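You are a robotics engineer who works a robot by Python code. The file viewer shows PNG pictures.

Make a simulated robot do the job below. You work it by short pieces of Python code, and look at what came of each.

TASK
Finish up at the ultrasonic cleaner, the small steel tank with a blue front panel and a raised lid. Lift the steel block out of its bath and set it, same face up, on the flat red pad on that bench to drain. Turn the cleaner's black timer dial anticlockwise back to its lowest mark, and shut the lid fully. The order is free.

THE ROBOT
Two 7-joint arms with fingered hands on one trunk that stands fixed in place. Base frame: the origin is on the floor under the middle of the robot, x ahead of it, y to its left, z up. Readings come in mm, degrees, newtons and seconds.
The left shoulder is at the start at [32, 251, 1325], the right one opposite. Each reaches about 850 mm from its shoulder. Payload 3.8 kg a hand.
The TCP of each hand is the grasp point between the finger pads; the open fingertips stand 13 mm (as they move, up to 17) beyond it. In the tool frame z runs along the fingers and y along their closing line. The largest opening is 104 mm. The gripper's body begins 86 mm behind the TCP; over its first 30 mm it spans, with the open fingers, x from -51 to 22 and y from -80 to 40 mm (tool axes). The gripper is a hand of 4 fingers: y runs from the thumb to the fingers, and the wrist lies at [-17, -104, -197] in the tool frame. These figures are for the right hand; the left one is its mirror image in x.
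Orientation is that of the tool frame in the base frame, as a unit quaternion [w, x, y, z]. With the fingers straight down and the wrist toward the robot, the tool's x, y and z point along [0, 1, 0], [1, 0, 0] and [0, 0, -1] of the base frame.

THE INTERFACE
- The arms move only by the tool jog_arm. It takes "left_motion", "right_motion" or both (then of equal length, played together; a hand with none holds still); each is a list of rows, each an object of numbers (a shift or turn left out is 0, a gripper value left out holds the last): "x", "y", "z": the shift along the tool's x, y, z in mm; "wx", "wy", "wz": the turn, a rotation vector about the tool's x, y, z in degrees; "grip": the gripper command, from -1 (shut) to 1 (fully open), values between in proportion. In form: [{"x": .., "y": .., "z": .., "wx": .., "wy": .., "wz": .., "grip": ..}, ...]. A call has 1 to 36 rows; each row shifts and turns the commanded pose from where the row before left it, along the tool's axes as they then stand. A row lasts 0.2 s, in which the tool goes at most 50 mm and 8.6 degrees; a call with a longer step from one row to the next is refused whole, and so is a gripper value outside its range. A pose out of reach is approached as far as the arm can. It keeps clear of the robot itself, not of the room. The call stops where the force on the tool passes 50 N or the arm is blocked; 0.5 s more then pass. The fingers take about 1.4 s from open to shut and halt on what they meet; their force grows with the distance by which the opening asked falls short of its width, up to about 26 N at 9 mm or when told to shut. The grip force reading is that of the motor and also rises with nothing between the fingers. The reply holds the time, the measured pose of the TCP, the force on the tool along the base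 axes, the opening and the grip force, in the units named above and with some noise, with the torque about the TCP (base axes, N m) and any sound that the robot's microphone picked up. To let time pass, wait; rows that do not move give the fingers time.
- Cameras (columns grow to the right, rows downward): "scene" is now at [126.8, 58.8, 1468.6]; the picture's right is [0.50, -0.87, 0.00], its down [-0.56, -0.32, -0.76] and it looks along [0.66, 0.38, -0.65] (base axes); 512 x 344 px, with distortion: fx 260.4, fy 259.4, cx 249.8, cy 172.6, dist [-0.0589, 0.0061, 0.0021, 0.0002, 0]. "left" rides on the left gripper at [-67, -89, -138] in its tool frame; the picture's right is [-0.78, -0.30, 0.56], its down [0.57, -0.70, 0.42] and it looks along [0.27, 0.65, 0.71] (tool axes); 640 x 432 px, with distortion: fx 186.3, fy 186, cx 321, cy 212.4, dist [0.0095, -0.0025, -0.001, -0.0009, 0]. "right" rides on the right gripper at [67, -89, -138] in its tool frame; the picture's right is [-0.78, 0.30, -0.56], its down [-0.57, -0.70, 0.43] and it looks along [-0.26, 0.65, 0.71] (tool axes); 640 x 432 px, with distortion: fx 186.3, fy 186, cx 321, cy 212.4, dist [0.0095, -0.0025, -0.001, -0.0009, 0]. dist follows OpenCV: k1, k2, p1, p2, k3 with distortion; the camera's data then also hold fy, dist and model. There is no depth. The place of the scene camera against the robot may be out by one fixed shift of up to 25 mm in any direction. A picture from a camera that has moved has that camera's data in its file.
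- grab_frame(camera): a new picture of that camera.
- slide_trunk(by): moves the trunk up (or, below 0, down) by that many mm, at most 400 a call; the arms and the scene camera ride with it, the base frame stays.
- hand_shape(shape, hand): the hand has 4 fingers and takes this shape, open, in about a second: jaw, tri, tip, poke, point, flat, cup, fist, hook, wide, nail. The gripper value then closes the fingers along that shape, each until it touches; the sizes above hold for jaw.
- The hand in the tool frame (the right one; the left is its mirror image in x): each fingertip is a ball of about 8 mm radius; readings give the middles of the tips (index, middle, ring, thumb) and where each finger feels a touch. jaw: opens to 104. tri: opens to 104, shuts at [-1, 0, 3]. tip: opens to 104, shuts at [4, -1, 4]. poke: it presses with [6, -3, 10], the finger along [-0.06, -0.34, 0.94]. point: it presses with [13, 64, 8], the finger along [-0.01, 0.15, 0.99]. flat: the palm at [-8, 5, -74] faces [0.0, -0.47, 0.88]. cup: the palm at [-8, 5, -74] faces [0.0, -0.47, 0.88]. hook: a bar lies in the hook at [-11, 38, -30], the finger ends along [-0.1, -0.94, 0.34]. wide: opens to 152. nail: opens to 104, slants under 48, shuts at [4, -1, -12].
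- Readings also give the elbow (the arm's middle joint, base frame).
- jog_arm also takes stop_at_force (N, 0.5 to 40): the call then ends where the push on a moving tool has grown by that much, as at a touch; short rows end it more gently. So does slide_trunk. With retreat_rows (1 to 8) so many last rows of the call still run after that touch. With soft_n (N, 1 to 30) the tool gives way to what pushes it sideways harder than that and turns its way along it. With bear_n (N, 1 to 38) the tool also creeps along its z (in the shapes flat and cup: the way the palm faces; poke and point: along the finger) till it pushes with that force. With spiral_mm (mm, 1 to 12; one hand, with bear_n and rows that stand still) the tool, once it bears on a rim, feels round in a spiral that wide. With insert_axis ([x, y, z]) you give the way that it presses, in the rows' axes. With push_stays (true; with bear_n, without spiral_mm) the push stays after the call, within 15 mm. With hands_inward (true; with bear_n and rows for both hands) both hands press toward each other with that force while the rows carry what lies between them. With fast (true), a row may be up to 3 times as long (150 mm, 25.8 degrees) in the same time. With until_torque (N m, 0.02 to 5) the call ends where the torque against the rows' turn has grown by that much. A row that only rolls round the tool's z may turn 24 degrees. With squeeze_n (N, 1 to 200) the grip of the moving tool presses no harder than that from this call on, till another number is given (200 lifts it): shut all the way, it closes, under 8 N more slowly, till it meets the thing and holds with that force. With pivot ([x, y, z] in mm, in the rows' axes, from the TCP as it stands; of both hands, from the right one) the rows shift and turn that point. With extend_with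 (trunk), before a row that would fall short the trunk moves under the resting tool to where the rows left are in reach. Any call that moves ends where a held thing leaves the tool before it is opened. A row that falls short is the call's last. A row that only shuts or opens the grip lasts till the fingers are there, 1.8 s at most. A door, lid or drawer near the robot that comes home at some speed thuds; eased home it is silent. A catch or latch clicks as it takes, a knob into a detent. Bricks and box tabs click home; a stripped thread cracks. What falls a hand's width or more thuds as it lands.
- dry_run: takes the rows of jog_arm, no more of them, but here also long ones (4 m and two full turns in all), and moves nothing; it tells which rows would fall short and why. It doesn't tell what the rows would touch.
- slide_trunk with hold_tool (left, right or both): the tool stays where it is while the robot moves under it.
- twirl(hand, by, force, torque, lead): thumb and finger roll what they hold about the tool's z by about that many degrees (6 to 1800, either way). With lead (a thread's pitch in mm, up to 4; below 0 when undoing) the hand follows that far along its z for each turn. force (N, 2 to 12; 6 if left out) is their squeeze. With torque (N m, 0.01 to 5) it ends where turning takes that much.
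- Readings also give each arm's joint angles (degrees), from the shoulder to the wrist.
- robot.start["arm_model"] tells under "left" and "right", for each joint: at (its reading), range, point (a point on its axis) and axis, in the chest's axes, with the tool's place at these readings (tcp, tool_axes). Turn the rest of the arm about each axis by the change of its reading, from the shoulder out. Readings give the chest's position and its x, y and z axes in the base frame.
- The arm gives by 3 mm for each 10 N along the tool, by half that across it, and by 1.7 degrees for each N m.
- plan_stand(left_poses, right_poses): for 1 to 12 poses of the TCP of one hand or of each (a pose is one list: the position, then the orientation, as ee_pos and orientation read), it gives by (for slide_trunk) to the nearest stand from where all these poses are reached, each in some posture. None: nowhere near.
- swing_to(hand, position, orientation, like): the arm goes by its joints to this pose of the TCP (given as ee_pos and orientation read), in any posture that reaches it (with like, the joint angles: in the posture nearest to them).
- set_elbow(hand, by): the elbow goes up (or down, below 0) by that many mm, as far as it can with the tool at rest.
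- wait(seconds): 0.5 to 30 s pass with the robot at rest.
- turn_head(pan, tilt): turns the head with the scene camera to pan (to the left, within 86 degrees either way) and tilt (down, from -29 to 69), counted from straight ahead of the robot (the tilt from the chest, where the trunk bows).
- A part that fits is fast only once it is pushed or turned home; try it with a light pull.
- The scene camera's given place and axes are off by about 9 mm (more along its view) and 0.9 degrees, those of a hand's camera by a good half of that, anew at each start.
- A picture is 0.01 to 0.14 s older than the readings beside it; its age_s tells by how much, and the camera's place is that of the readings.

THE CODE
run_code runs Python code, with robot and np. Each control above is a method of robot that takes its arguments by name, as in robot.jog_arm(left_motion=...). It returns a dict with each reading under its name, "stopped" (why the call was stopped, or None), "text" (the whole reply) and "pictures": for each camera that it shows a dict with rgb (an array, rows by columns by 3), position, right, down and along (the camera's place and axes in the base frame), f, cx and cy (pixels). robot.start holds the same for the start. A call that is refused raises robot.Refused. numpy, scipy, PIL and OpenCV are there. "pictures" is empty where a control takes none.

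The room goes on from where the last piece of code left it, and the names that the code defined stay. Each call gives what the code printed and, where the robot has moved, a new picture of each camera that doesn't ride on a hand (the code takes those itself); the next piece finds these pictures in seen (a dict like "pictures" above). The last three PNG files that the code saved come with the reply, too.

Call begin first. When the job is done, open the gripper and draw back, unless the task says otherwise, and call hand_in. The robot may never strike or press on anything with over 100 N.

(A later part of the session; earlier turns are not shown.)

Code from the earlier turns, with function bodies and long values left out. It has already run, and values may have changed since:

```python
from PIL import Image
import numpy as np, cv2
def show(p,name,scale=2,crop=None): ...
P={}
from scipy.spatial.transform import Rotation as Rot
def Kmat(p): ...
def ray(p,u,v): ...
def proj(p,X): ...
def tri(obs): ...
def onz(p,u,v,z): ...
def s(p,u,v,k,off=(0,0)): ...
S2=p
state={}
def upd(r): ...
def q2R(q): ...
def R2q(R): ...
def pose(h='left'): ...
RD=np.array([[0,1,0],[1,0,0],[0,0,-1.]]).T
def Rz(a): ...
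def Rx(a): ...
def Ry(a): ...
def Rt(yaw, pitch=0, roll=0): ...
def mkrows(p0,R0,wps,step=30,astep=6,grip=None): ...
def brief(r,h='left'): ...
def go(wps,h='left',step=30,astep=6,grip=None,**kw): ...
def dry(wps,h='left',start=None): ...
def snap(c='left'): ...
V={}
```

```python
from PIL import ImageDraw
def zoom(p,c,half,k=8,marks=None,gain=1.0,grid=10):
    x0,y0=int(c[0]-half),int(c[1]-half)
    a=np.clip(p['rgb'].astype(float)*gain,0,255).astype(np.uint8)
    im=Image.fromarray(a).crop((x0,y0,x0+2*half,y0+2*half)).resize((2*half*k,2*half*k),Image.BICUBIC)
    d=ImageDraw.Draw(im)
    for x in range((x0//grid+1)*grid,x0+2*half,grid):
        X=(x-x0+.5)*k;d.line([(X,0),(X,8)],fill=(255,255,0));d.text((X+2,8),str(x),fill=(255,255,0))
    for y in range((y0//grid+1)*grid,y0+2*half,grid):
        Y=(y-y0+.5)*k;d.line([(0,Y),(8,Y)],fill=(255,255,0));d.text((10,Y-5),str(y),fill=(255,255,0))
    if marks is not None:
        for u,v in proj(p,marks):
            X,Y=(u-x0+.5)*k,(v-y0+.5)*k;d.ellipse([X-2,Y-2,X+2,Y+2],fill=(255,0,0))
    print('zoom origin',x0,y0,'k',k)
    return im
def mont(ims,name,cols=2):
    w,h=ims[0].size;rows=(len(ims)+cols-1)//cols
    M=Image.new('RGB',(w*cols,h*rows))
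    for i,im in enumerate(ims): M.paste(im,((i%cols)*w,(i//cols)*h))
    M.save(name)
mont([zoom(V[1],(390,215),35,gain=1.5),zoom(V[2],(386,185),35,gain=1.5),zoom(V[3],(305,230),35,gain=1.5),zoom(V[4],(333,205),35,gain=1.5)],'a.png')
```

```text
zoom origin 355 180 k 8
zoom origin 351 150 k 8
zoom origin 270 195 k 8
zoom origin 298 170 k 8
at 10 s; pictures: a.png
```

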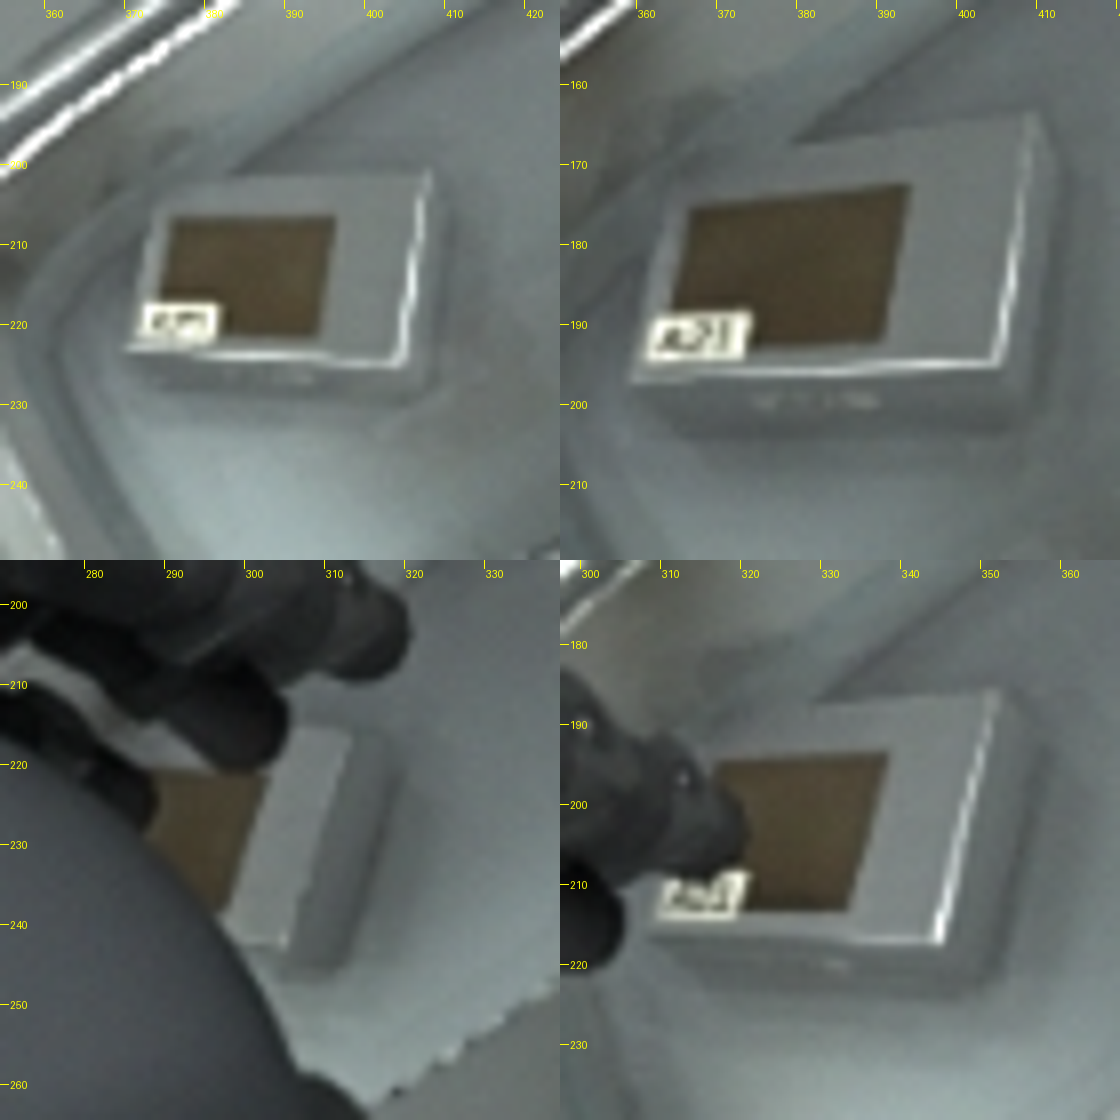

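```python
o={1:(355,180),2:(351,150),3:(270,195),4:(298,170)};sh={1:(0,0),2:(560,0),3:(0,560),4:(560,560)}
def zz(i,u,v): return s(V[i],u-sh[i][0],v-sh[i][1],8,o[i])
B={}
for k,v in {'A':{1:(431,173),2:(1036,114),3:(351,733),4:(1000,690)},'B':{1:(404,364),2:(1001,366),3:(286,946),4:(940,943)},'C':{1:(127,349),2:(630,381),4:(645,935)},
 'p1':{1:(337,215),2:(912,182),3:(271,774),4:(890,752)},'p2':{1:(319,337),2:(885,341),3:(219,913),4:(848,912)},'Bbot':{2:(1030,428),3:(340,972),4:(988,988)},'Abot':{2:(1058,175),3:(400,762),4:(1040,742)}}.items():
    X,e=tri([zz(i,*q) for i,q in v.items()]);B[k]=X;print(k,X,e)
print(np.linalg.norm(B['A']-B['B']),np.linalg.norm(B['C']-B['B']))
G={}
for k,v in {'lidTR':{1:(783,81),3:(487,76)},'lidTL':{1:(556,293),2:(432,146),3:(293,316),4:(297,207)},'lidBR':{1:(850,274),2:(868,145),3:(655,293),4:(744,198)},'lidBL':{1:(664,408),2:(623,346)},
 'FR':{1:(1060,451),2:(1202,364),3:(836,494),4:(1014,425)},'FL':{1:(768,601),2:(751,601),3:(560,652)},'hingeR':{1:(831,298),2:(842,183),3:(640,319),4:(721,231)},'hingeL':{1:(690,402),2:(651,339)},
 'green':{1:(1019,508),2:(1119,464),3:(816,554),4:(962,512)},'dial':{1:(846,610),2:(861,612),3:(643,662),4:(735,650)},'bolt':{1:(1071,352),2:(1171,258),3:(908,376),4:(1044,303)},'bolt2':{1:(1249,451),3:(1054,499)}}.items():
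    X,e=tri([s(V[i],*q,2) for i,q in v.items()]);G[k]=X;print(k,X,e)
```

```text
A [478.6 634.8 992.4] [0.9 0.7 0.2 0.4]
B [421.5 630.7 990.3] [0.9 0.5 0.7 0.3]
C [413.6 707.4 992.9] [0.3 0.3 0.1]
p1 [463.8 657.2 992. ] [0.6 0.1 0.6 0.8]
p2 [424.6 652.8 994.1] [0.5 0.5 0.8 0.1]
Bbot [421.5 631.6 966.4] [1.5 1.3 0.5]
Abot [480.3 636.7 968.6] [0.4 0.4 0.7]
57.27249800668617 77.1823959498528
lidTR [ 629.5  638.  1237.3] [0.4 0.4]
lidTL [ 455.9  812.9 1237.3] [0.8 1.2 0.6 1.2]
lidBR [ 608.7  616.2 1045.6] [0.9 0.7 0.7 0.5]
lidBL [ 437.7  802.3 1039.1] [1.9 1.9]
FR [466.5 443.9 950. ] [2.4 0.3 1.2 1.1]
FL [259.8 649.2 953.7] [1.3 0.6 1. ]
hingeR [ 585.5  631.9 1038.1] [0.6 1.4 0.2 1.2]
hingeL [ 448.9  771.5 1034.5] [0.9 0.9]
green [424.6 461.3 896.1] [1.4 0.1 1.  0.9]
dial [279.9 584.8 909.5] [1.8 0.8 0.8 0.3]
bolt [632.2 422.9 849.6] [1.1 0.1 0.7 0.5]
bolt2 [520.8 317.5 855.1] [0.1 0.1]
at 10 s; pictures: none, as the robot has not moved
```

```python
def ortho(p,org,ex,ey,w,h,res=0.5):
    xs=np.arange(w[0],w[1],res);ys=np.arange(h[1],h[0],-res)
    X,Y=np.meshgrid(xs,ys);Pt=np.array(org)+X[...,None]*ex+Y[...,None]*ey
    uv=proj(p,Pt.reshape(-1,3)).reshape(X.shape+(2,)).astype(np.float32)
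    return cv2.remap(p['rgb'],uv[...,0],uv[...,1],cv2.INTER_CUBIC)
def gridim(a,w,h,res,g=20):
    im=Image.fromarray(a);d=ImageDraw.Draw(im)
    for x in range(int(np.ceil(w[0]/g))*g,int(w[1]),g):
        X=(x-w[0])/res;d.text((X+2,2),str(x),fill=(255,255,0))
        for y in range(int(np.ceil(h[0]/g))*g,int(h[1]),g):
            Y=(h[1]-y)/res;d.ellipse([X-1,Y-1,X+1,Y+1],fill=(255,255,0))
    for y in range(int(np.ceil(h[0]/g))*g,int(h[1]),g): d.text((2,(h[1]-y)/res-5),str(y),fill=(255,255,0))
    return im
U=np.array([1,-1,0])/2**.5;N=np.array([1,1,0])/2**.5;Z=np.array([0,0,1.])
def bf(X): X=np.array(X);return np.array([X@U,X@N,X[...,2]]).T
def fb(u,n,z): return u*U+n*N+z*Z
for k,v in {**B,**G}.items(): print(k,bf(v))
w=(-290,30);h=(640,920)
ims=[]
for z in (1022,1030,1038):
    a=np.stack([ortho(V[i],(0,0,z),U,N,w,h,0.5).mean(2) for i in (1,2,4)],2)
    ims.append(gridim(np.clip(a*1.3,0,255).astype(np.uint8),w,h,0.5))
ims.append(gridim(ortho(V[2],(0,0,1030),U,N,w,h,0.5),w,h,.5))
mont(ims,'a.png')
```

```text
A [-110.4  787.3  992.4]
B [-147.9  744.   990.3]
C [-207.8  792.6  992.9]
p1 [-136.7  792.7  992. ]
p2 [-161.3  761.8  994.1]
Bbot [-148.6  744.6  966.4]
Abot [-110.6  789.8  968.6]
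lidTR [  -6.   896.2 1237.3]
lidTL [-252.5  897.2 1237.3]
lidBR [  -5.3  866.1 1045.6]
lidBL [-257.8  876.8 1039.1]
FR [ 16.  643.8 950. ]
FL [-275.4  642.8  953.7]
hingeR [ -32.8  860.9 1038.1]
hingeL [-228.1  863.  1034.5]
green [-26.  626.4 896.1]
dial [-215.6  611.4  909.5]
bolt [148.  746.1 849.6]
bolt2 [143.8 592.8 855.1]
at 10 s; pictures: a.png
```

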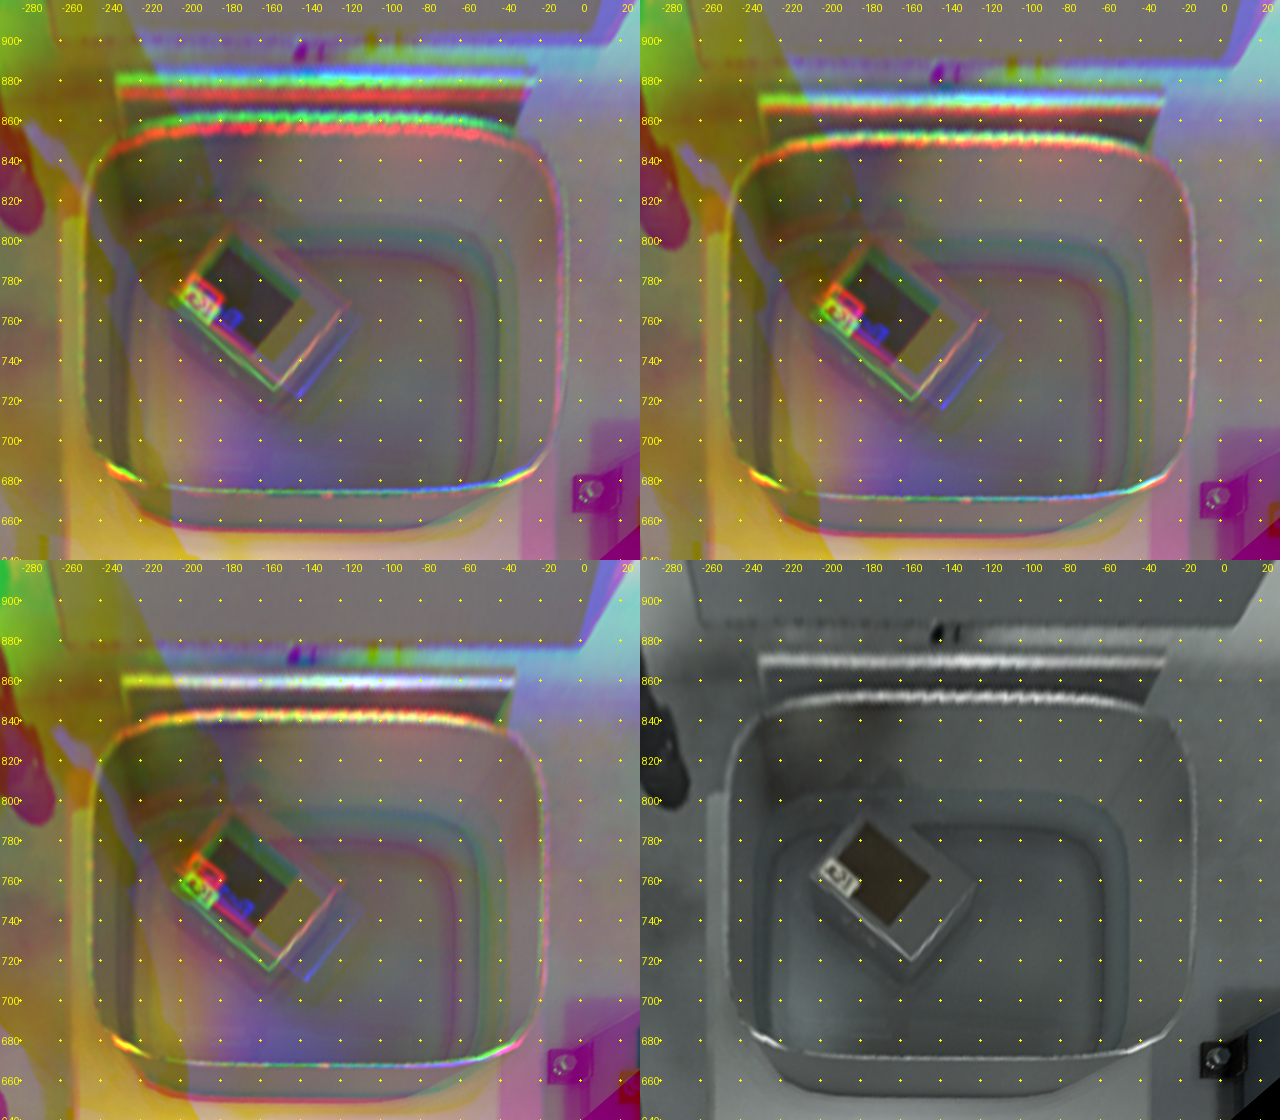

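```python
go([((400,480,1200),Rt(-20))])
robot.turn_head(pan=55,tilt=25)
ims=[]
for shp in ['tri','tip','jaw']:
    r=upd(robot.hand_shape(shape=shp,hand='left'));print(shp,r['left_fingertips'],r['left_width'])
    for g in (0.45,0.1):
        r=upd(robot.jog_arm(left_motion=[dict(grip=g)]));print('  ',g,r['left_fingertips'],r['left_width'])
        if g==0.45:
            p=snap('scene');c=proj(p,pose()[0]+[0,0,50])[0];ims.append(zoom(p,c,60,4,gain=1.6))
            p=snap('left');ims.append(zoom(p,(290,240),120,2,gain=1.6,grid=40))
mont([ims[i] for i in (0,2,4,1,3,5)],'a.png',3)
```

```text
t 13.1 stopped None | pos [ 402.4  479.3 1199.9] q [0.003, 0.819, 0.574, 0.0] F [0.2, 0.2, 0.0] M [0.0, 0.0, -0.01] w 103.8 gf 0.1 
   J [-14.6, 77.8, 40.2, 111.3, 90.2, -78.8, -4.8] elbow [40.8, 569.6, 1268.9]
    ["left joints allow a turn about the tool's z of: [160.0, -190.0]"]
tri [[-12.4, 59.3, 3.0], [11.2, 59.8, 3.5], [29.1, -8.1, -48.7], [-0.6, -59.7, 1.1]] 103.9
   0.45 [[-11.0, 45.4, 3.7], [10.7, 45.3, 4.5], [30.1, -7.1, -53.7], [0.0, -47.6, 3.7]] 76.2
zoom origin 205 124 k 4
zoom origin 170 120 k 2
   0.1 [[-9.9, 35.8, 4.7], [11.2, 36.3, 4.6], [30.1, -7.1, -53.7], [0.2, -36.8, 3.7]] 56.9
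tip [[-12.0, 55.6, 4.7], [10.2, -3.7, -44.0], [30.1, -7.1, -53.7], [-0.4, -60.2, 1.1]] 101.9
   0.45 [[-11.2, 44.1, 5.2], [11.5, -2.8, -46.9], [30.1, -7.1, -53.7], [0.2, -46.3, 2.5]] 79.0
zoom origin 205 124 k 4
zoom origin 170 120 k 2
   0.1 [[-10.4, 34.5, 3.5], [11.5, -2.8, -46.9], [30.1, -7.1, -53.7], [-0.2, -37.1, 3.3]] 54.3
jaw [[-11.7, 57.4, 2.9], [11.1, 51.6, 4.6], [34.1, 54.0, 2.3], [0.4, -60.0, 0.4]] 97.7
   0.45 [[-10.5, 45.1, 4.7], [10.8, 44.8, 4.3], [34.3, 46.0, -0.1], [0.2, -45.0, 4.0]] 76.3
zoom origin 205 124 k 4
zoom origin 170 120 k 2
   0.1 [[-10.3, 35.9, 4.1], [11.2, 36.5, 3.5], [33.1, 37.7, 0.8], [0.2, -37.0, 2.6]] 57.2
at 25 s; pictures: scene, a.png
```

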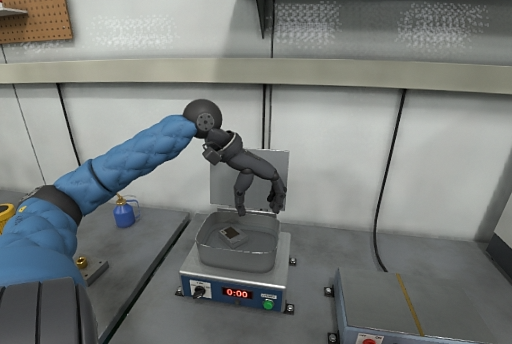

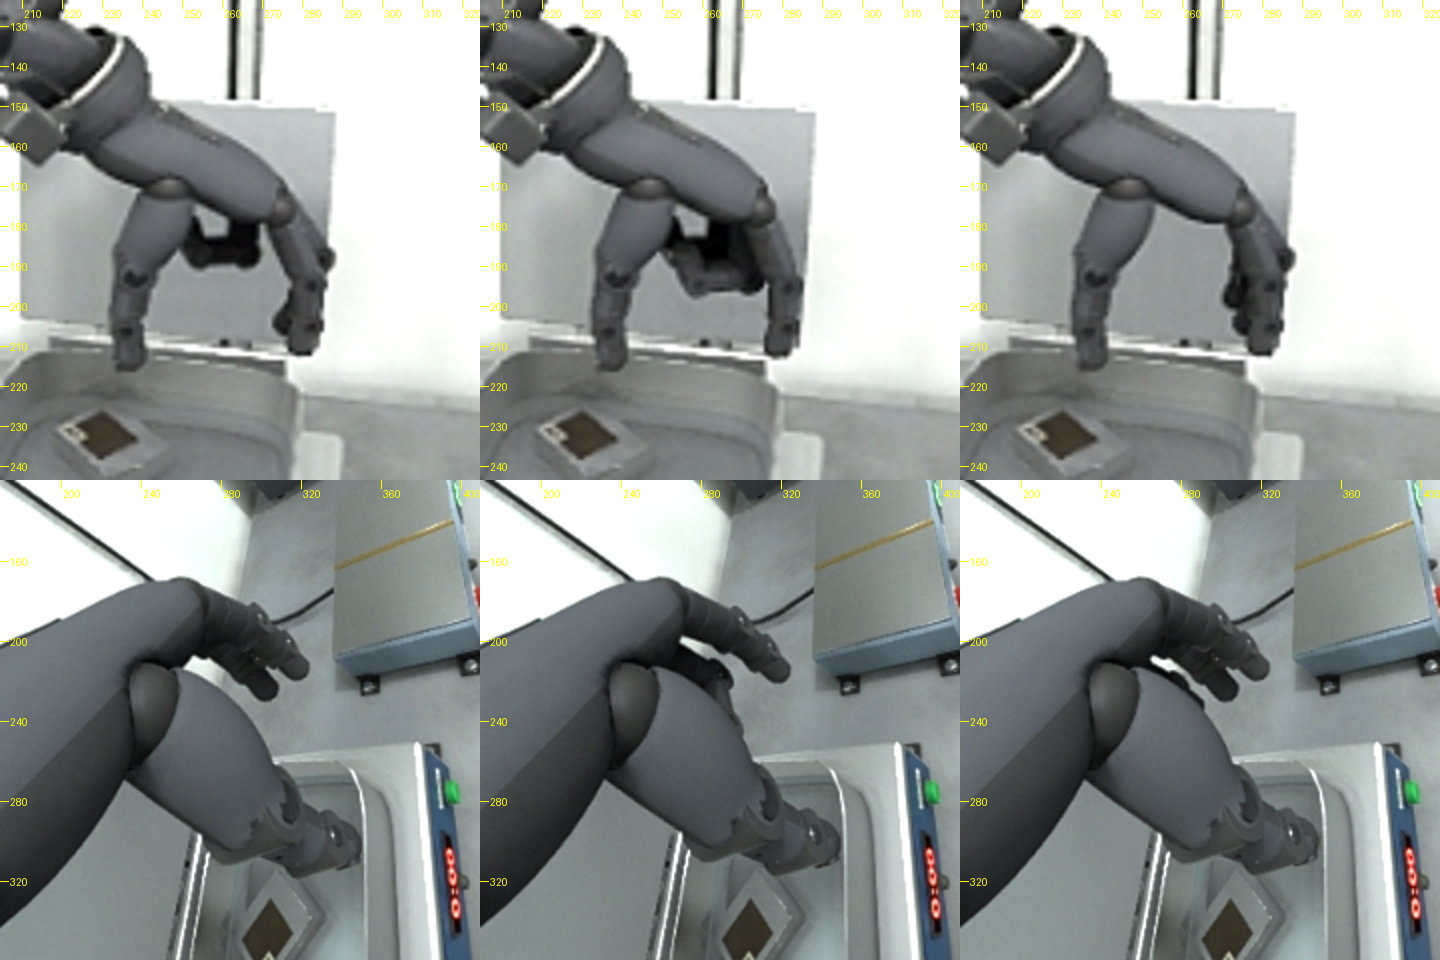

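```python
V[0]=P['left']
upd(robot.hand_shape(shape='tri',hand='left'))
V[5]=snap()
tgt=fb(-260,540,1010)
dry([(fb(-150,560,1180),Rt(45,10)),(tgt,Rt(45,35))])
Rr=Rt(45,35);print(bf(tgt+Rr@np.array([17,-104,-197])),bf(tgt+Rr@np.array([-67,-89,-138])))
# bench heights
for k,v in {'nb1':{1:(559,694),2:(492,720),3:(398,738),4:(418,744)},'nbcorner':{1:(613,437),2:(590,441)}}.items():
    X,e=tri([s(V[i],*q,2) for i,q in v.items()]);print(k,bf(X),e)
X,e=tri([s(S2,610,378,3),s(V[1],613,437,2)]);print(bf(X),e)
for q in [(610,378),(410,665)]: print(bf(onz(*s(S2,*q,3),860)))
for q in [(480,850),(1100,990)]: print(bf(onz(*s(S2,*q,3),830)))
show(V[5],'a.png')
```

```text
5 left hand would fall short: row 3, 4, 5 (row 3: joint 4 at its end (1 is at the shoulder); short by 22.0 mm and 12.0 degrees; another posture of the arm reaches the last pose; with extend_with the robot looks for a place from which the rows are in reach)
left fingertips at the last pose, as now bent (base frame): [[238.0, 593.0, 1038.0], [225.0, 612.0, 1041.0], [151.0, 565.0, 1047.0], [162.0, 534.0, 974.0]]
[-277.   341.8 1111.7] [-193.   387.9 1072. ]
nb1 [-634.1  671.   898.8] [0.6 0.9 1.8 1.6]
nbcorner [-484.6 1112.6  767.3] [29.9 29.9]
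[-455.7 1099.9  819.1] [1.8 1.8]
[-429.1 1038.4  860. ]
[-433.3  503.8  860. ]
[-293.7  362.8  830. ]
[203.2 366.8 830. ]
at 26 s; pictures: scene, a.png
```

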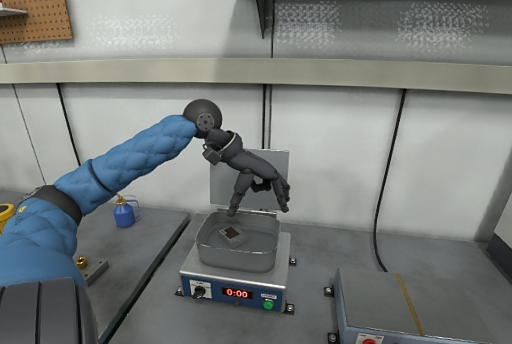

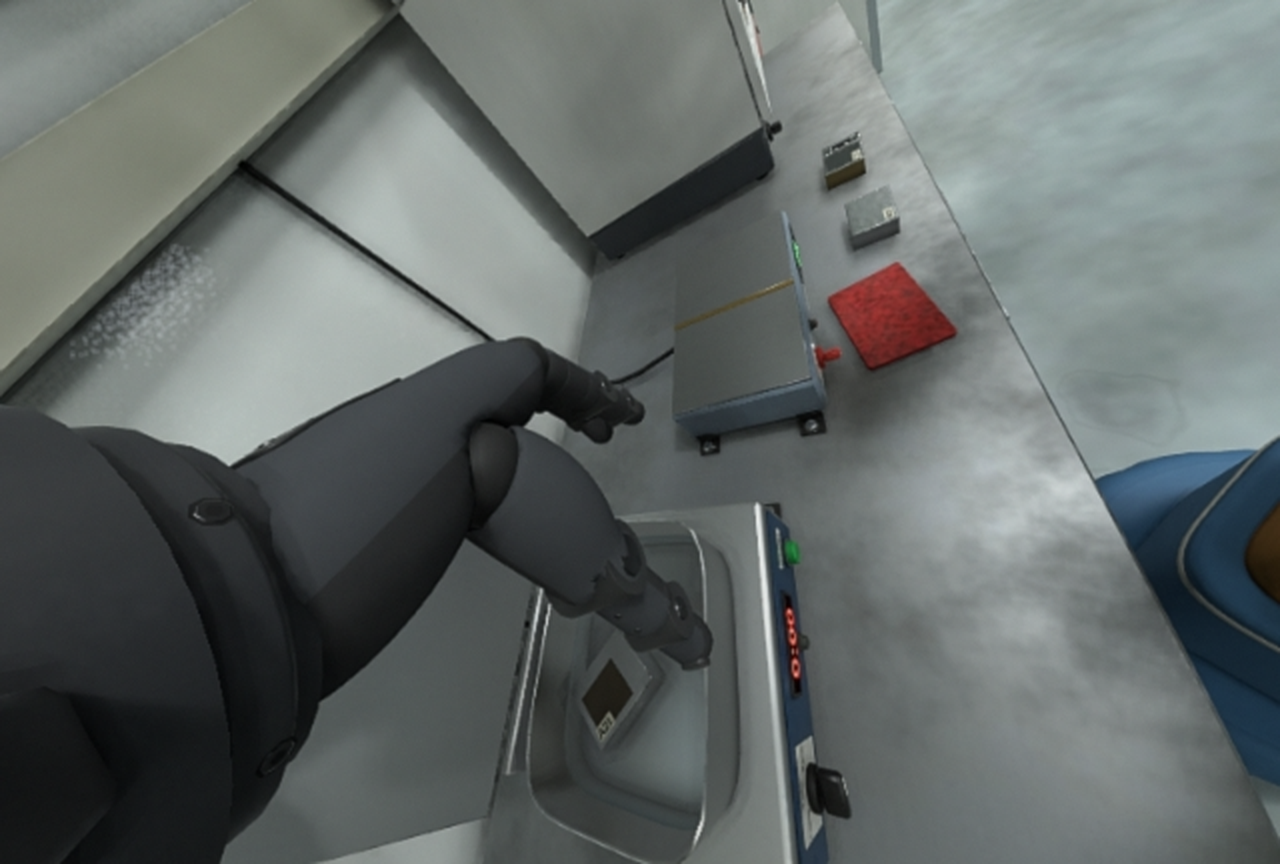

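```python
AM=robot.start['arm_model']['left']
AT=np.array(AM['at']);RNG=np.array(AM['range']);PT=np.array(AM['point']);AX=np.array(AM['axis']);AX/=np.linalg.norm(AX,axis=1)[:,None]
def fk(q,dz=0):
    Rm=np.eye(3);t=np.zeros(3);pts=[]
    for i in range(7):
        pts.append(Rm@PT[i]+t)
        Ri=Rot.from_rotvec(AX[i]*np.radians(q[i]-AT[i])).as_matrix()
        t=t+Rm@(PT[i]-Ri@PT[i]);Rm=Rm@Ri
    C=np.array(state['chest axes']).T;c=np.array(state['chest position'])+[0,0,dz]
    return C@(Rm@np.array(AM['tcp'])+t)+c, C@Rm@np.array(AM['tool_axes']).T, np.array([C@p+c for p in pts])
p,R,pts=fk(state['left_joint angles']);print(p,pose()[0],np.degrees(Rot.from_matrix(R.T@pose()[1]).magnitude()),pts[3],state['left_elbow'])
C=np.array(state['chest axes'])
p2=C@np.array(AM['tcp']);print(state['chest axes'],state['chest position'])
from scipy.optimize import least_squares
def ik(p,R,q0,dz=0,wq=0.02):
    def f(q):
        a,b,_=fk(q,dz);return np.r_[a-p,3*np.degrees(Rot.from_matrix(b.T@R).as_rotvec()),wq*(q-q0)]
    r=least_squares(f,np.clip(q0,RNG[:,0]+3,RNG[:,1]-3),bounds=(RNG[:,0]+2,RNG[:,1]-2))
    return r.x,np.linalg.norm(r.fun[:6])
for t,Rr in [(fb(-260,540,1010),Rt(45,35)),(fb(-260,560,980),Rt(45,30)),(fb(-270,560,950),Rt(45,25))]:
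    q,e=ik(t,Rr,np.array(state['left_joint angles']));print(q,e,fk(q)[2][3])
```

```text
[ 399.9  477.5 1200.8] [ 401.7  479.5 1200.1] 0.15710111058063875 [  39.6  568.5 1268.6] [40.8, 569.6, 1268.9]
[[0.9995, -0.0001, -0.0331], [0.0, 1.0, -0.0016], [0.0331, 0.0016, 0.9994]] [15.2, 0.8, 1322.9]
[-26.5 -15.1  63.8 136.9  37.  -39.3 -16.7] 0.024283529848884766 [-106.8  191.3 1036.5]
[-25.1  -9.8  60.8 131.6  30.7 -42.4 -11.3] 0.02494255384916259 [-100.3  220.  1029.1]
[-26.8  -6.7  59.3 127.2  29.6 -43.7  -8.5] 0.024578364341326563 [-109.   237.4 1031.9]
at 26 s; pictures: none, as the robot has not moved
```

```python
wp=[(fb(-150,560,1170),Rt(35,0)),(fb(-270,560,1040),Rt(45,5)),(fb(-285,560,950),Rt(45,20))]
dry(wp)
```

```text
6 every row is in reach
left fingertips at the last pose, as now bent (base frame): [[239.0, 629.0, 965.0], [226.0, 648.0, 967.0], [155.0, 604.0, 994.0], [153.0, 560.0, 928.0]]
at 26 s; pictures: scene
```

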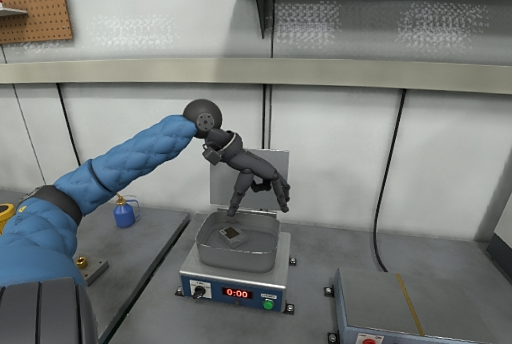

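```python
robot.turn_head(pan=58,tilt=45)
go(wp[:2])
V[6]=snap()
go(wp[2:],step=20,stop_at_force=8)
V[7]=snap();show(V[7],'a.png')
mont([zoom(V[i],proj(V[i],fb(-216,630,909))[0],40,8,gain=1.5) for i in (6,7)],'b.png')
```

```text
t 31.3 stopped None | pos [ 203.1  590.  1038.1] q [0.015, 0.382, 0.923, 0.042] F [0.3, -0.1, -0.3] M [0.02, 0.0, 0.03] w 96.0 gf 0.0 
   J [-39.9, 24.3, 62.5, 135.8, 37.2, -79.4, 24.4] elbow [-147.1, 406.1, 1103.4]
    ["left joints allow a turn about the tool's z of: [220.0, -50.0]"]
t 36.3 stopped None | pos [196.3 596.1 952.9] q [0.066, 0.377, 0.909, 0.161] F [-0.4, -0.1, 0.1] M [0.0, -0.03, 0.01] w 96.0 gf 0.1 
   J [-39.7, 4.9, 52.7, 127.7, 23.7, -44.1, 13.2] elbow [-164.5, 302.4, 1072.0]
    ["left joints allow a turn about the tool's z of: [30.0, -20.0]"]
zoom origin 344 185 k 8
zoom origin 337 163 k 8
at 37 s; pictures: scene, a.png, b.png
```

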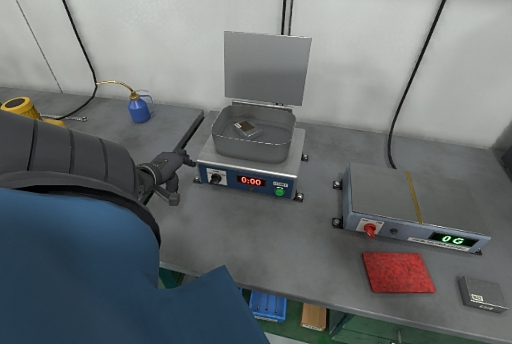

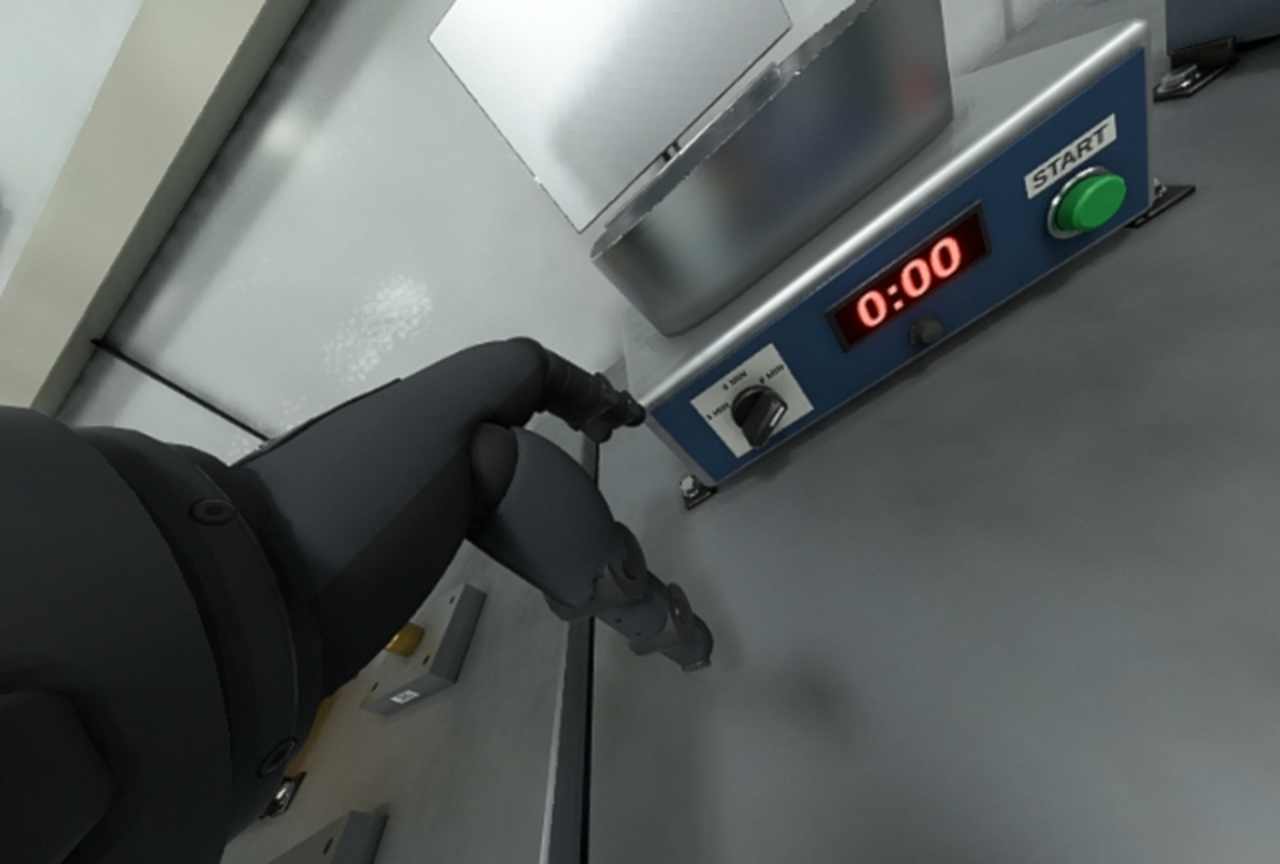

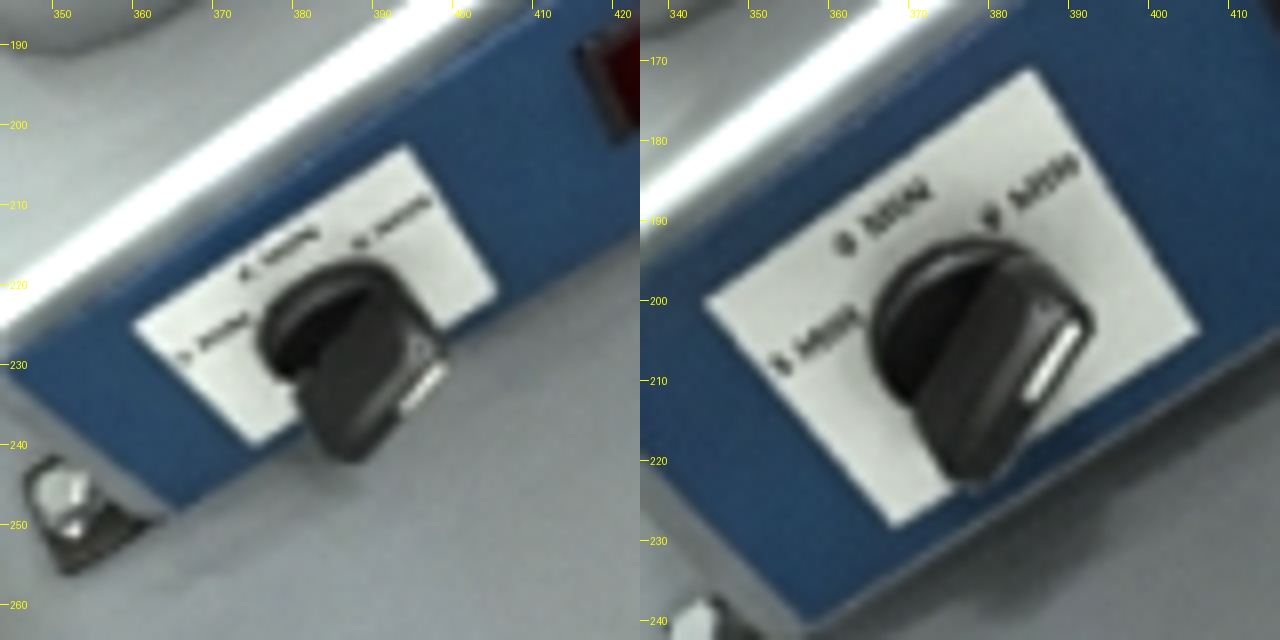

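```python
show(V[6],'a.png')
sift=cv2.SIFT_create(contrastThreshold=0.015)
def handmask():
    m=np.full((432,640),255,np.uint8)
    poly=np.array([(0,195),(110,205),(200,175),(265,160),(330,195),(325,230),(330,275),(365,320),(355,345),(270,315),(235,280),(225,310),(170,355),(120,432),(0,432)])
    cv2.fillPoly(m,[poly],0);return cv2.resize(m,None,fx=2,fy=2,interpolation=cv2.INTER_NEAREST)
def feats(p):
    g=cv2.resize(cv2.cvtColor(p['rgb'],cv2.COLOR_RGB2GRAY),None,fx=2,fy=2,interpolation=cv2.INTER_CUBIC)
    k,d=sift.detectAndCompute(g,handmask())
    return np.array([((q.pt[0]-0.25+.5)/2-.5,(q.pt[1]-0.25+.5)/2-.5) for q in k]),d
F={i:feats(V[i]) for i in V}
M=[]
bfm=cv2.BFMatcher()
for i in V:
    for j in V:
        if j<=i: continue
        n=0
        for a,b in bfm.knnMatch(F[i][1],F[j][1],k=2):
            if a.distance<0.72*b.distance:
                ui,uj=F[i][0][a.queryIdx],F[j][0][a.trainIdx]
                X,e=tri([(V[i],*ui),(V[j],*uj)])
                if 800<X[2]<1600 and (X-V[i]['position'])@V[i]['along']>50 and np.linalg.norm(proj(V[i],X)[0]-ui)<3 and np.linalg.norm(X-V[i]['position'])<1500:
                    M.append((i,j,ui,uj));n+=1
        print((i,j,n),end=' ')
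```

```text
(1, 2, 88) (1, 3, 21) (1, 4, 59) (1, 5, 17) (1, 6, 9) (1, 7, 3) (2, 3, 20) (2, 4, 58) (2, 5, 15) (2, 6, 17) (2, 7, 1) (3, 4, 58) (3, 5, 10) (3, 6, 15) (3, 7, 5) (4, 5, 17) (4, 6, 16) (4, 7, 2) (0, 1, 6) (0, 2, 10) (0, 3, 11) (0, 4, 9) (0, 5, 99) (0, 6, 4) (0, 7, 0) (5, 6, 4) (5, 7, 0) (6, 7, 35)
at 37 s; pictures: a.png
```

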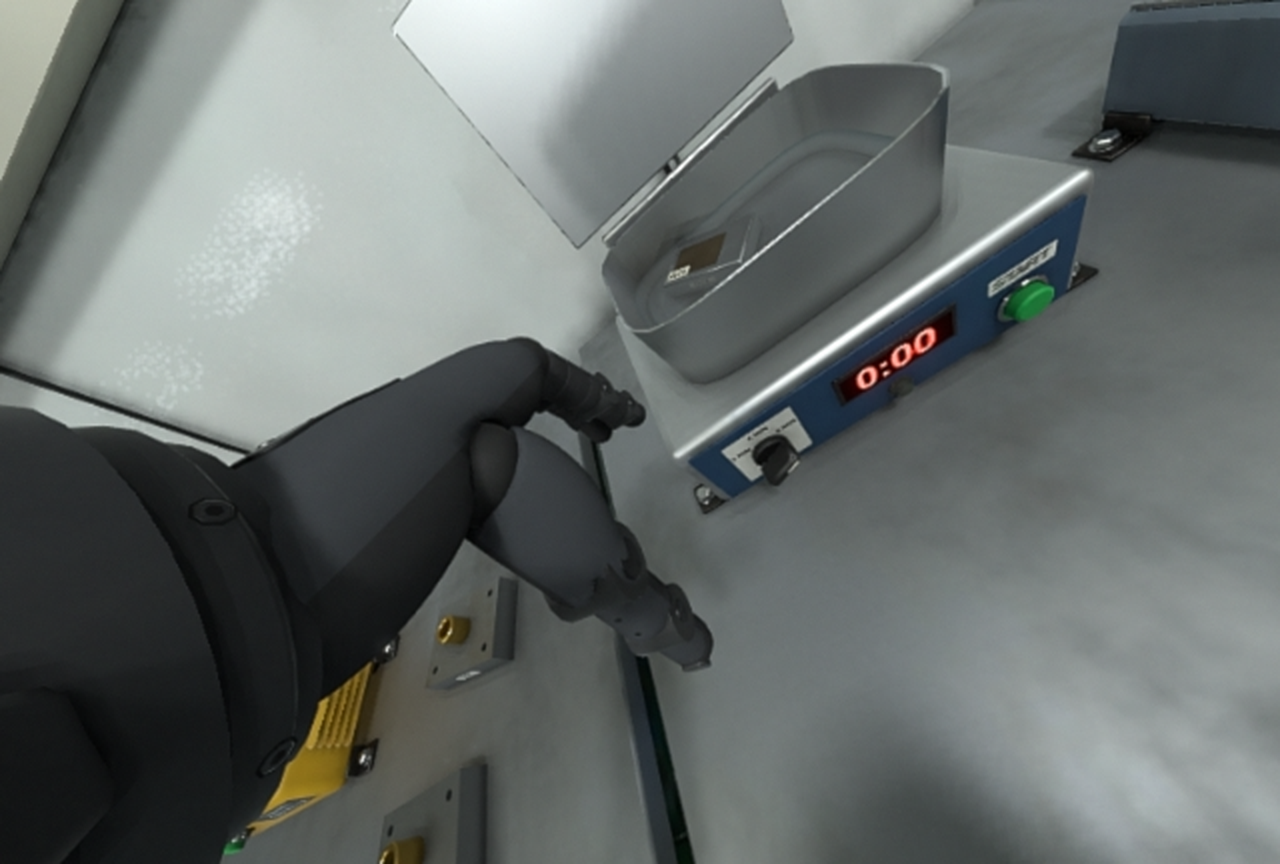

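```python
def Cm(p): return np.stack([p['right'],p['down'],p['along']],1)
def corr(p,x):
    C=Cm(p);q=dict(p);q['position']=p['position']+C@x[:3]
    C2=C@Rot.from_rotvec(np.radians(x[3:6])).as_matrix()
    q['right'],q['down'],q['along']=C2.T;return q
def nrm(p,uv):
    n=cv2.undistortPoints(np.array(uv,float).reshape(-1,1,2),Kmat(p),np.array(p['dist'],float))[:,0]
    d=np.c_[n,np.ones(len(n))];return d/np.linalg.norm(d,axis=1)[:,None]
def calib(M,V):
    keys=sorted(V);ix={k:i for i,k in enumerate(keys)}
    I=np.array([ix[m[0]] for m in M]);J=np.array([ix[m[1]] for m in M])
    di=nrm(V[1],[m[2] for m in M]);dj=nrm(V[1],[m[3] for m in M])
    def res(x):
        W=[corr(corr(V[k],x[:6]),x[6+6*i:12+6*i]) for i,k in enumerate(keys)]
        Cs=np.array([Cm(w) for w in W]);Os=np.array([w['position'] for w in W])
        a=np.einsum('nij,nj->ni',Cs[I],di);b=np.einsum('nij,nj->ni',Cs[J],dj);t=Os[J]-Os[I];t/=np.linalg.norm(t,axis=1)[:,None]
        na=np.cross(t,a);nb=np.cross(t,b)
        e=np.einsum('ni,ni->n',na,b)/np.sqrt((na**2).sum(1)+(nb**2).sum(1))*186/0.25
        e=np.sign(e)*np.sqrt(2*np.log1p(e**2/2))
        return np.r_[e,x[:3]/3.5,x[3:6]/0.35,(x[6:].reshape(-1,6)/[.5,.5,.5,.08,.08,.08]).ravel()]
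    r=least_squares(res,np.zeros(6+6*len(keys)))
    cov=np.linalg.inv(r.jac.T@r.jac)
    print(np.round(r.x[:6],2).tolist(),np.round(np.sqrt(np.diag(cov))[:6],2).tolist(),(res(0*r.x)**2).sum(),2*r.cost,len(M))
    return r.x[:6],{k:corr(corr(V[k],r.x[:6]),r.x[6+6*i:12+6*i]) for i,k in enumerate(keys)}
XC,W=calib(M,V)
def zz(i,u,v): return s(W[i],u-sh[i][0],v-sh[i][1],8,o[i])
BO={'A':{1:(431,173),2:(1036,114),3:(351,733),4:(1000,690)},'B':{1:(404,364),2:(1001,366),3:(286,946),4:(940,943)},'C':{1:(127,349),2:(630,381),4:(645,935)},
 'p1':{1:(337,215),2:(912,182),3:(271,774),4:(890,752)},'p2':{1:(319,337),2:(885,341),3:(219,913),4:(848,912)},'Bbot':{2:(1030,428),3:(340,972),4:(988,988)},'Abot':{2:(1058,175),3:(400,762),4:(1040,742)}}
for k,v in BO.items():
    X,e=tri([zz(i,*q) for i,q in v.items()]);B[k]=X;print(k,X,bf(X),e)
a=ortho(W[5],(0,0,992),U,N,(-260,-60),(700,880),0.25);b=ortho(W[2],(0,0,992),U,N,(-260,-60),(700,880),0.25)
mont([gridim(np.clip(x*1.5,0,255).astype(np.uint8),(-260,-60),(700,880),.25,10) for x in (a,b)],'a.png')
```

```text
[-1.75, -2.29, -2.13, -0.06, 0.17, -0.08] [1.7, 1.42, 1.62, 0.13, 0.13, 0.13] 1072.1954839284292 756.5289229584326 609
A [479.3 634.  996. ] [-109.4  787.3  996. ] [0.2 0.4 0.4 0.5]
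B [422.3 629.9 993.9] [-146.8  744.   993.9] [0.1 0.5 0.4 0.3]
C [415.6 708.3 993.5] [-207.   794.7  993.5] [0.3 0.3 0.2]
p1 [464.6 656.4 995.3] [-135.7  792.7  995.3] [0.2 0.3 0.1 0.2]
p2 [425.4 652.  997.5] [-160.2  761.9  997.5] [0.3 0.6 0.6 0.6]
Bbot [421.9 629.9 970.8] [-147.1  743.8  970.8] [1.6 1.2 0.4]
Abot [480.3 634.9 973.2] [-109.3  788.6  973.2] [0.2 0.2 0.2]
at 37 s; pictures: a.png
```

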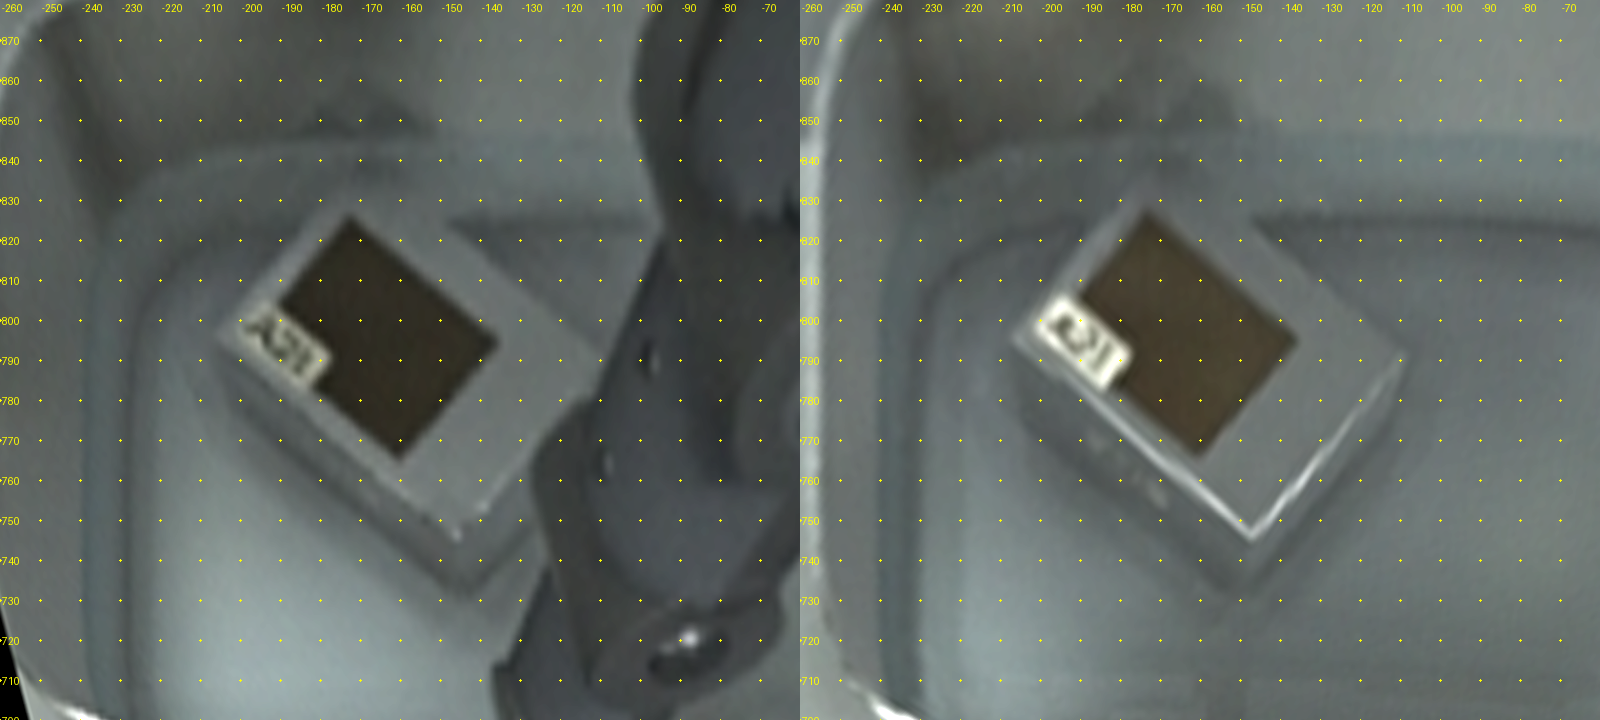

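```python
o.update({6:(344,185),7:(337,163)});sh.update({6:(0,0),7:(640,0)})
DO={'plTL':{6:(133,324),7:(703,300)},'plTR':{6:(404,144),7:(1031,67)},'plBR':{6:(498,293),7:(1201,333)},'plBL':{6:(255,447),7:(893,528)},'w1':{6:(441,368),7:(1075,326)},'w2':{6:(404,405),7:(1030,398)},'panelBL':{6:(178,511),7:(808,625)}}
D={}
for k,v in DO.items():
    X,e=tri([zz(i,*q) for i,q in v.items()]);D[k]=X;print(k,bf(X),e)
for k,v in {'lidTR':{1:(783,81),3:(487,76)},'lidTL':{1:(556,293),2:(432,146),3:(293,316),4:(297,207),6:(393,33),7:(429,40)},'lidBR':{1:(850,274),2:(868,145),3:(655,293),4:(744,198),6:(794,37),7:(793,25)},'lidBL':{2:(623,346),6:(578,248),7:(580,232),5:(488,817)},
 'hingeR':{1:(831,298),2:(842,183),3:(640,319),4:(721,231),6:(772,78)},'hingeL':{1:(690,402),2:(651,339),6:(603,239)},'pad1':{0:(931,420),5:(869,370)},'footFR':{6:(1098,271),7:(1195,189),3:(881,506),4:(1028,456)},'footFL':{6:(704,514),7:(687,510)}}.items():
    X,e=tri([s(W[i],*q,2) for i,q in v.items()]);G[k]=X;print(k,bf(X),e)
ims=[]
for i,n in ((7,643),(7,612),(6,612),(5,612)):
    a=ortho(W[i],fb(0,n,0),U,Z,(-260,-170),(865,955),0.15)
    ims.append(gridim(np.clip(a*1.6,0,255).astype(np.uint8),(-260,-170),(865,955),.15,10))
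mont(ims,'a.png')
```

```text
plTL [-244.1  635.3  940.7] [0.1 0.1]
plTR [-184.9  636.1  939.4] [0.1 0.1]
plBR [-184.9  636.   879.4] [0.2 0.2]
plBL [-244.4  633.9  882.1] [0.1 0.1]
w1 [-202.8  605.8  918.5] [0.4 0.4]
w2 [-212.7  608.1  910.2] [0.3 0.3]
panelBL [-268.3  636.8  871.4] [0.2 0.2]
lidTR [  -6.   897.2 1240.7] [0.1 0.1]
lidTL [-253.4  900.6 1239.2] [1.3 0.3 0.9 1.3 2.  0.6]
lidBR [  -4.3  865.8 1049.3] [1.2 0.8 1.1 0.7 0.8 0.8]
lidBL [-251.9  863.9 1049.5] [1.2 0.5 0.6 0.9]
hingeR [ -31.6  862.  1040.3] [1.  1.3 0.9 1.2 1.3]
hingeL [-227.   862.1 1038.9] [0.8 1.  0.3]
pad1 [207.4 514.4 858.9] [0.6 0.6]
footFR [ 46.6 648.4 852. ] [0.5 0.2 0.7 0.1]
footFL [-305.3  648.9  852. ] [0.1 0.1]
at 37 s; pictures: a.png
```

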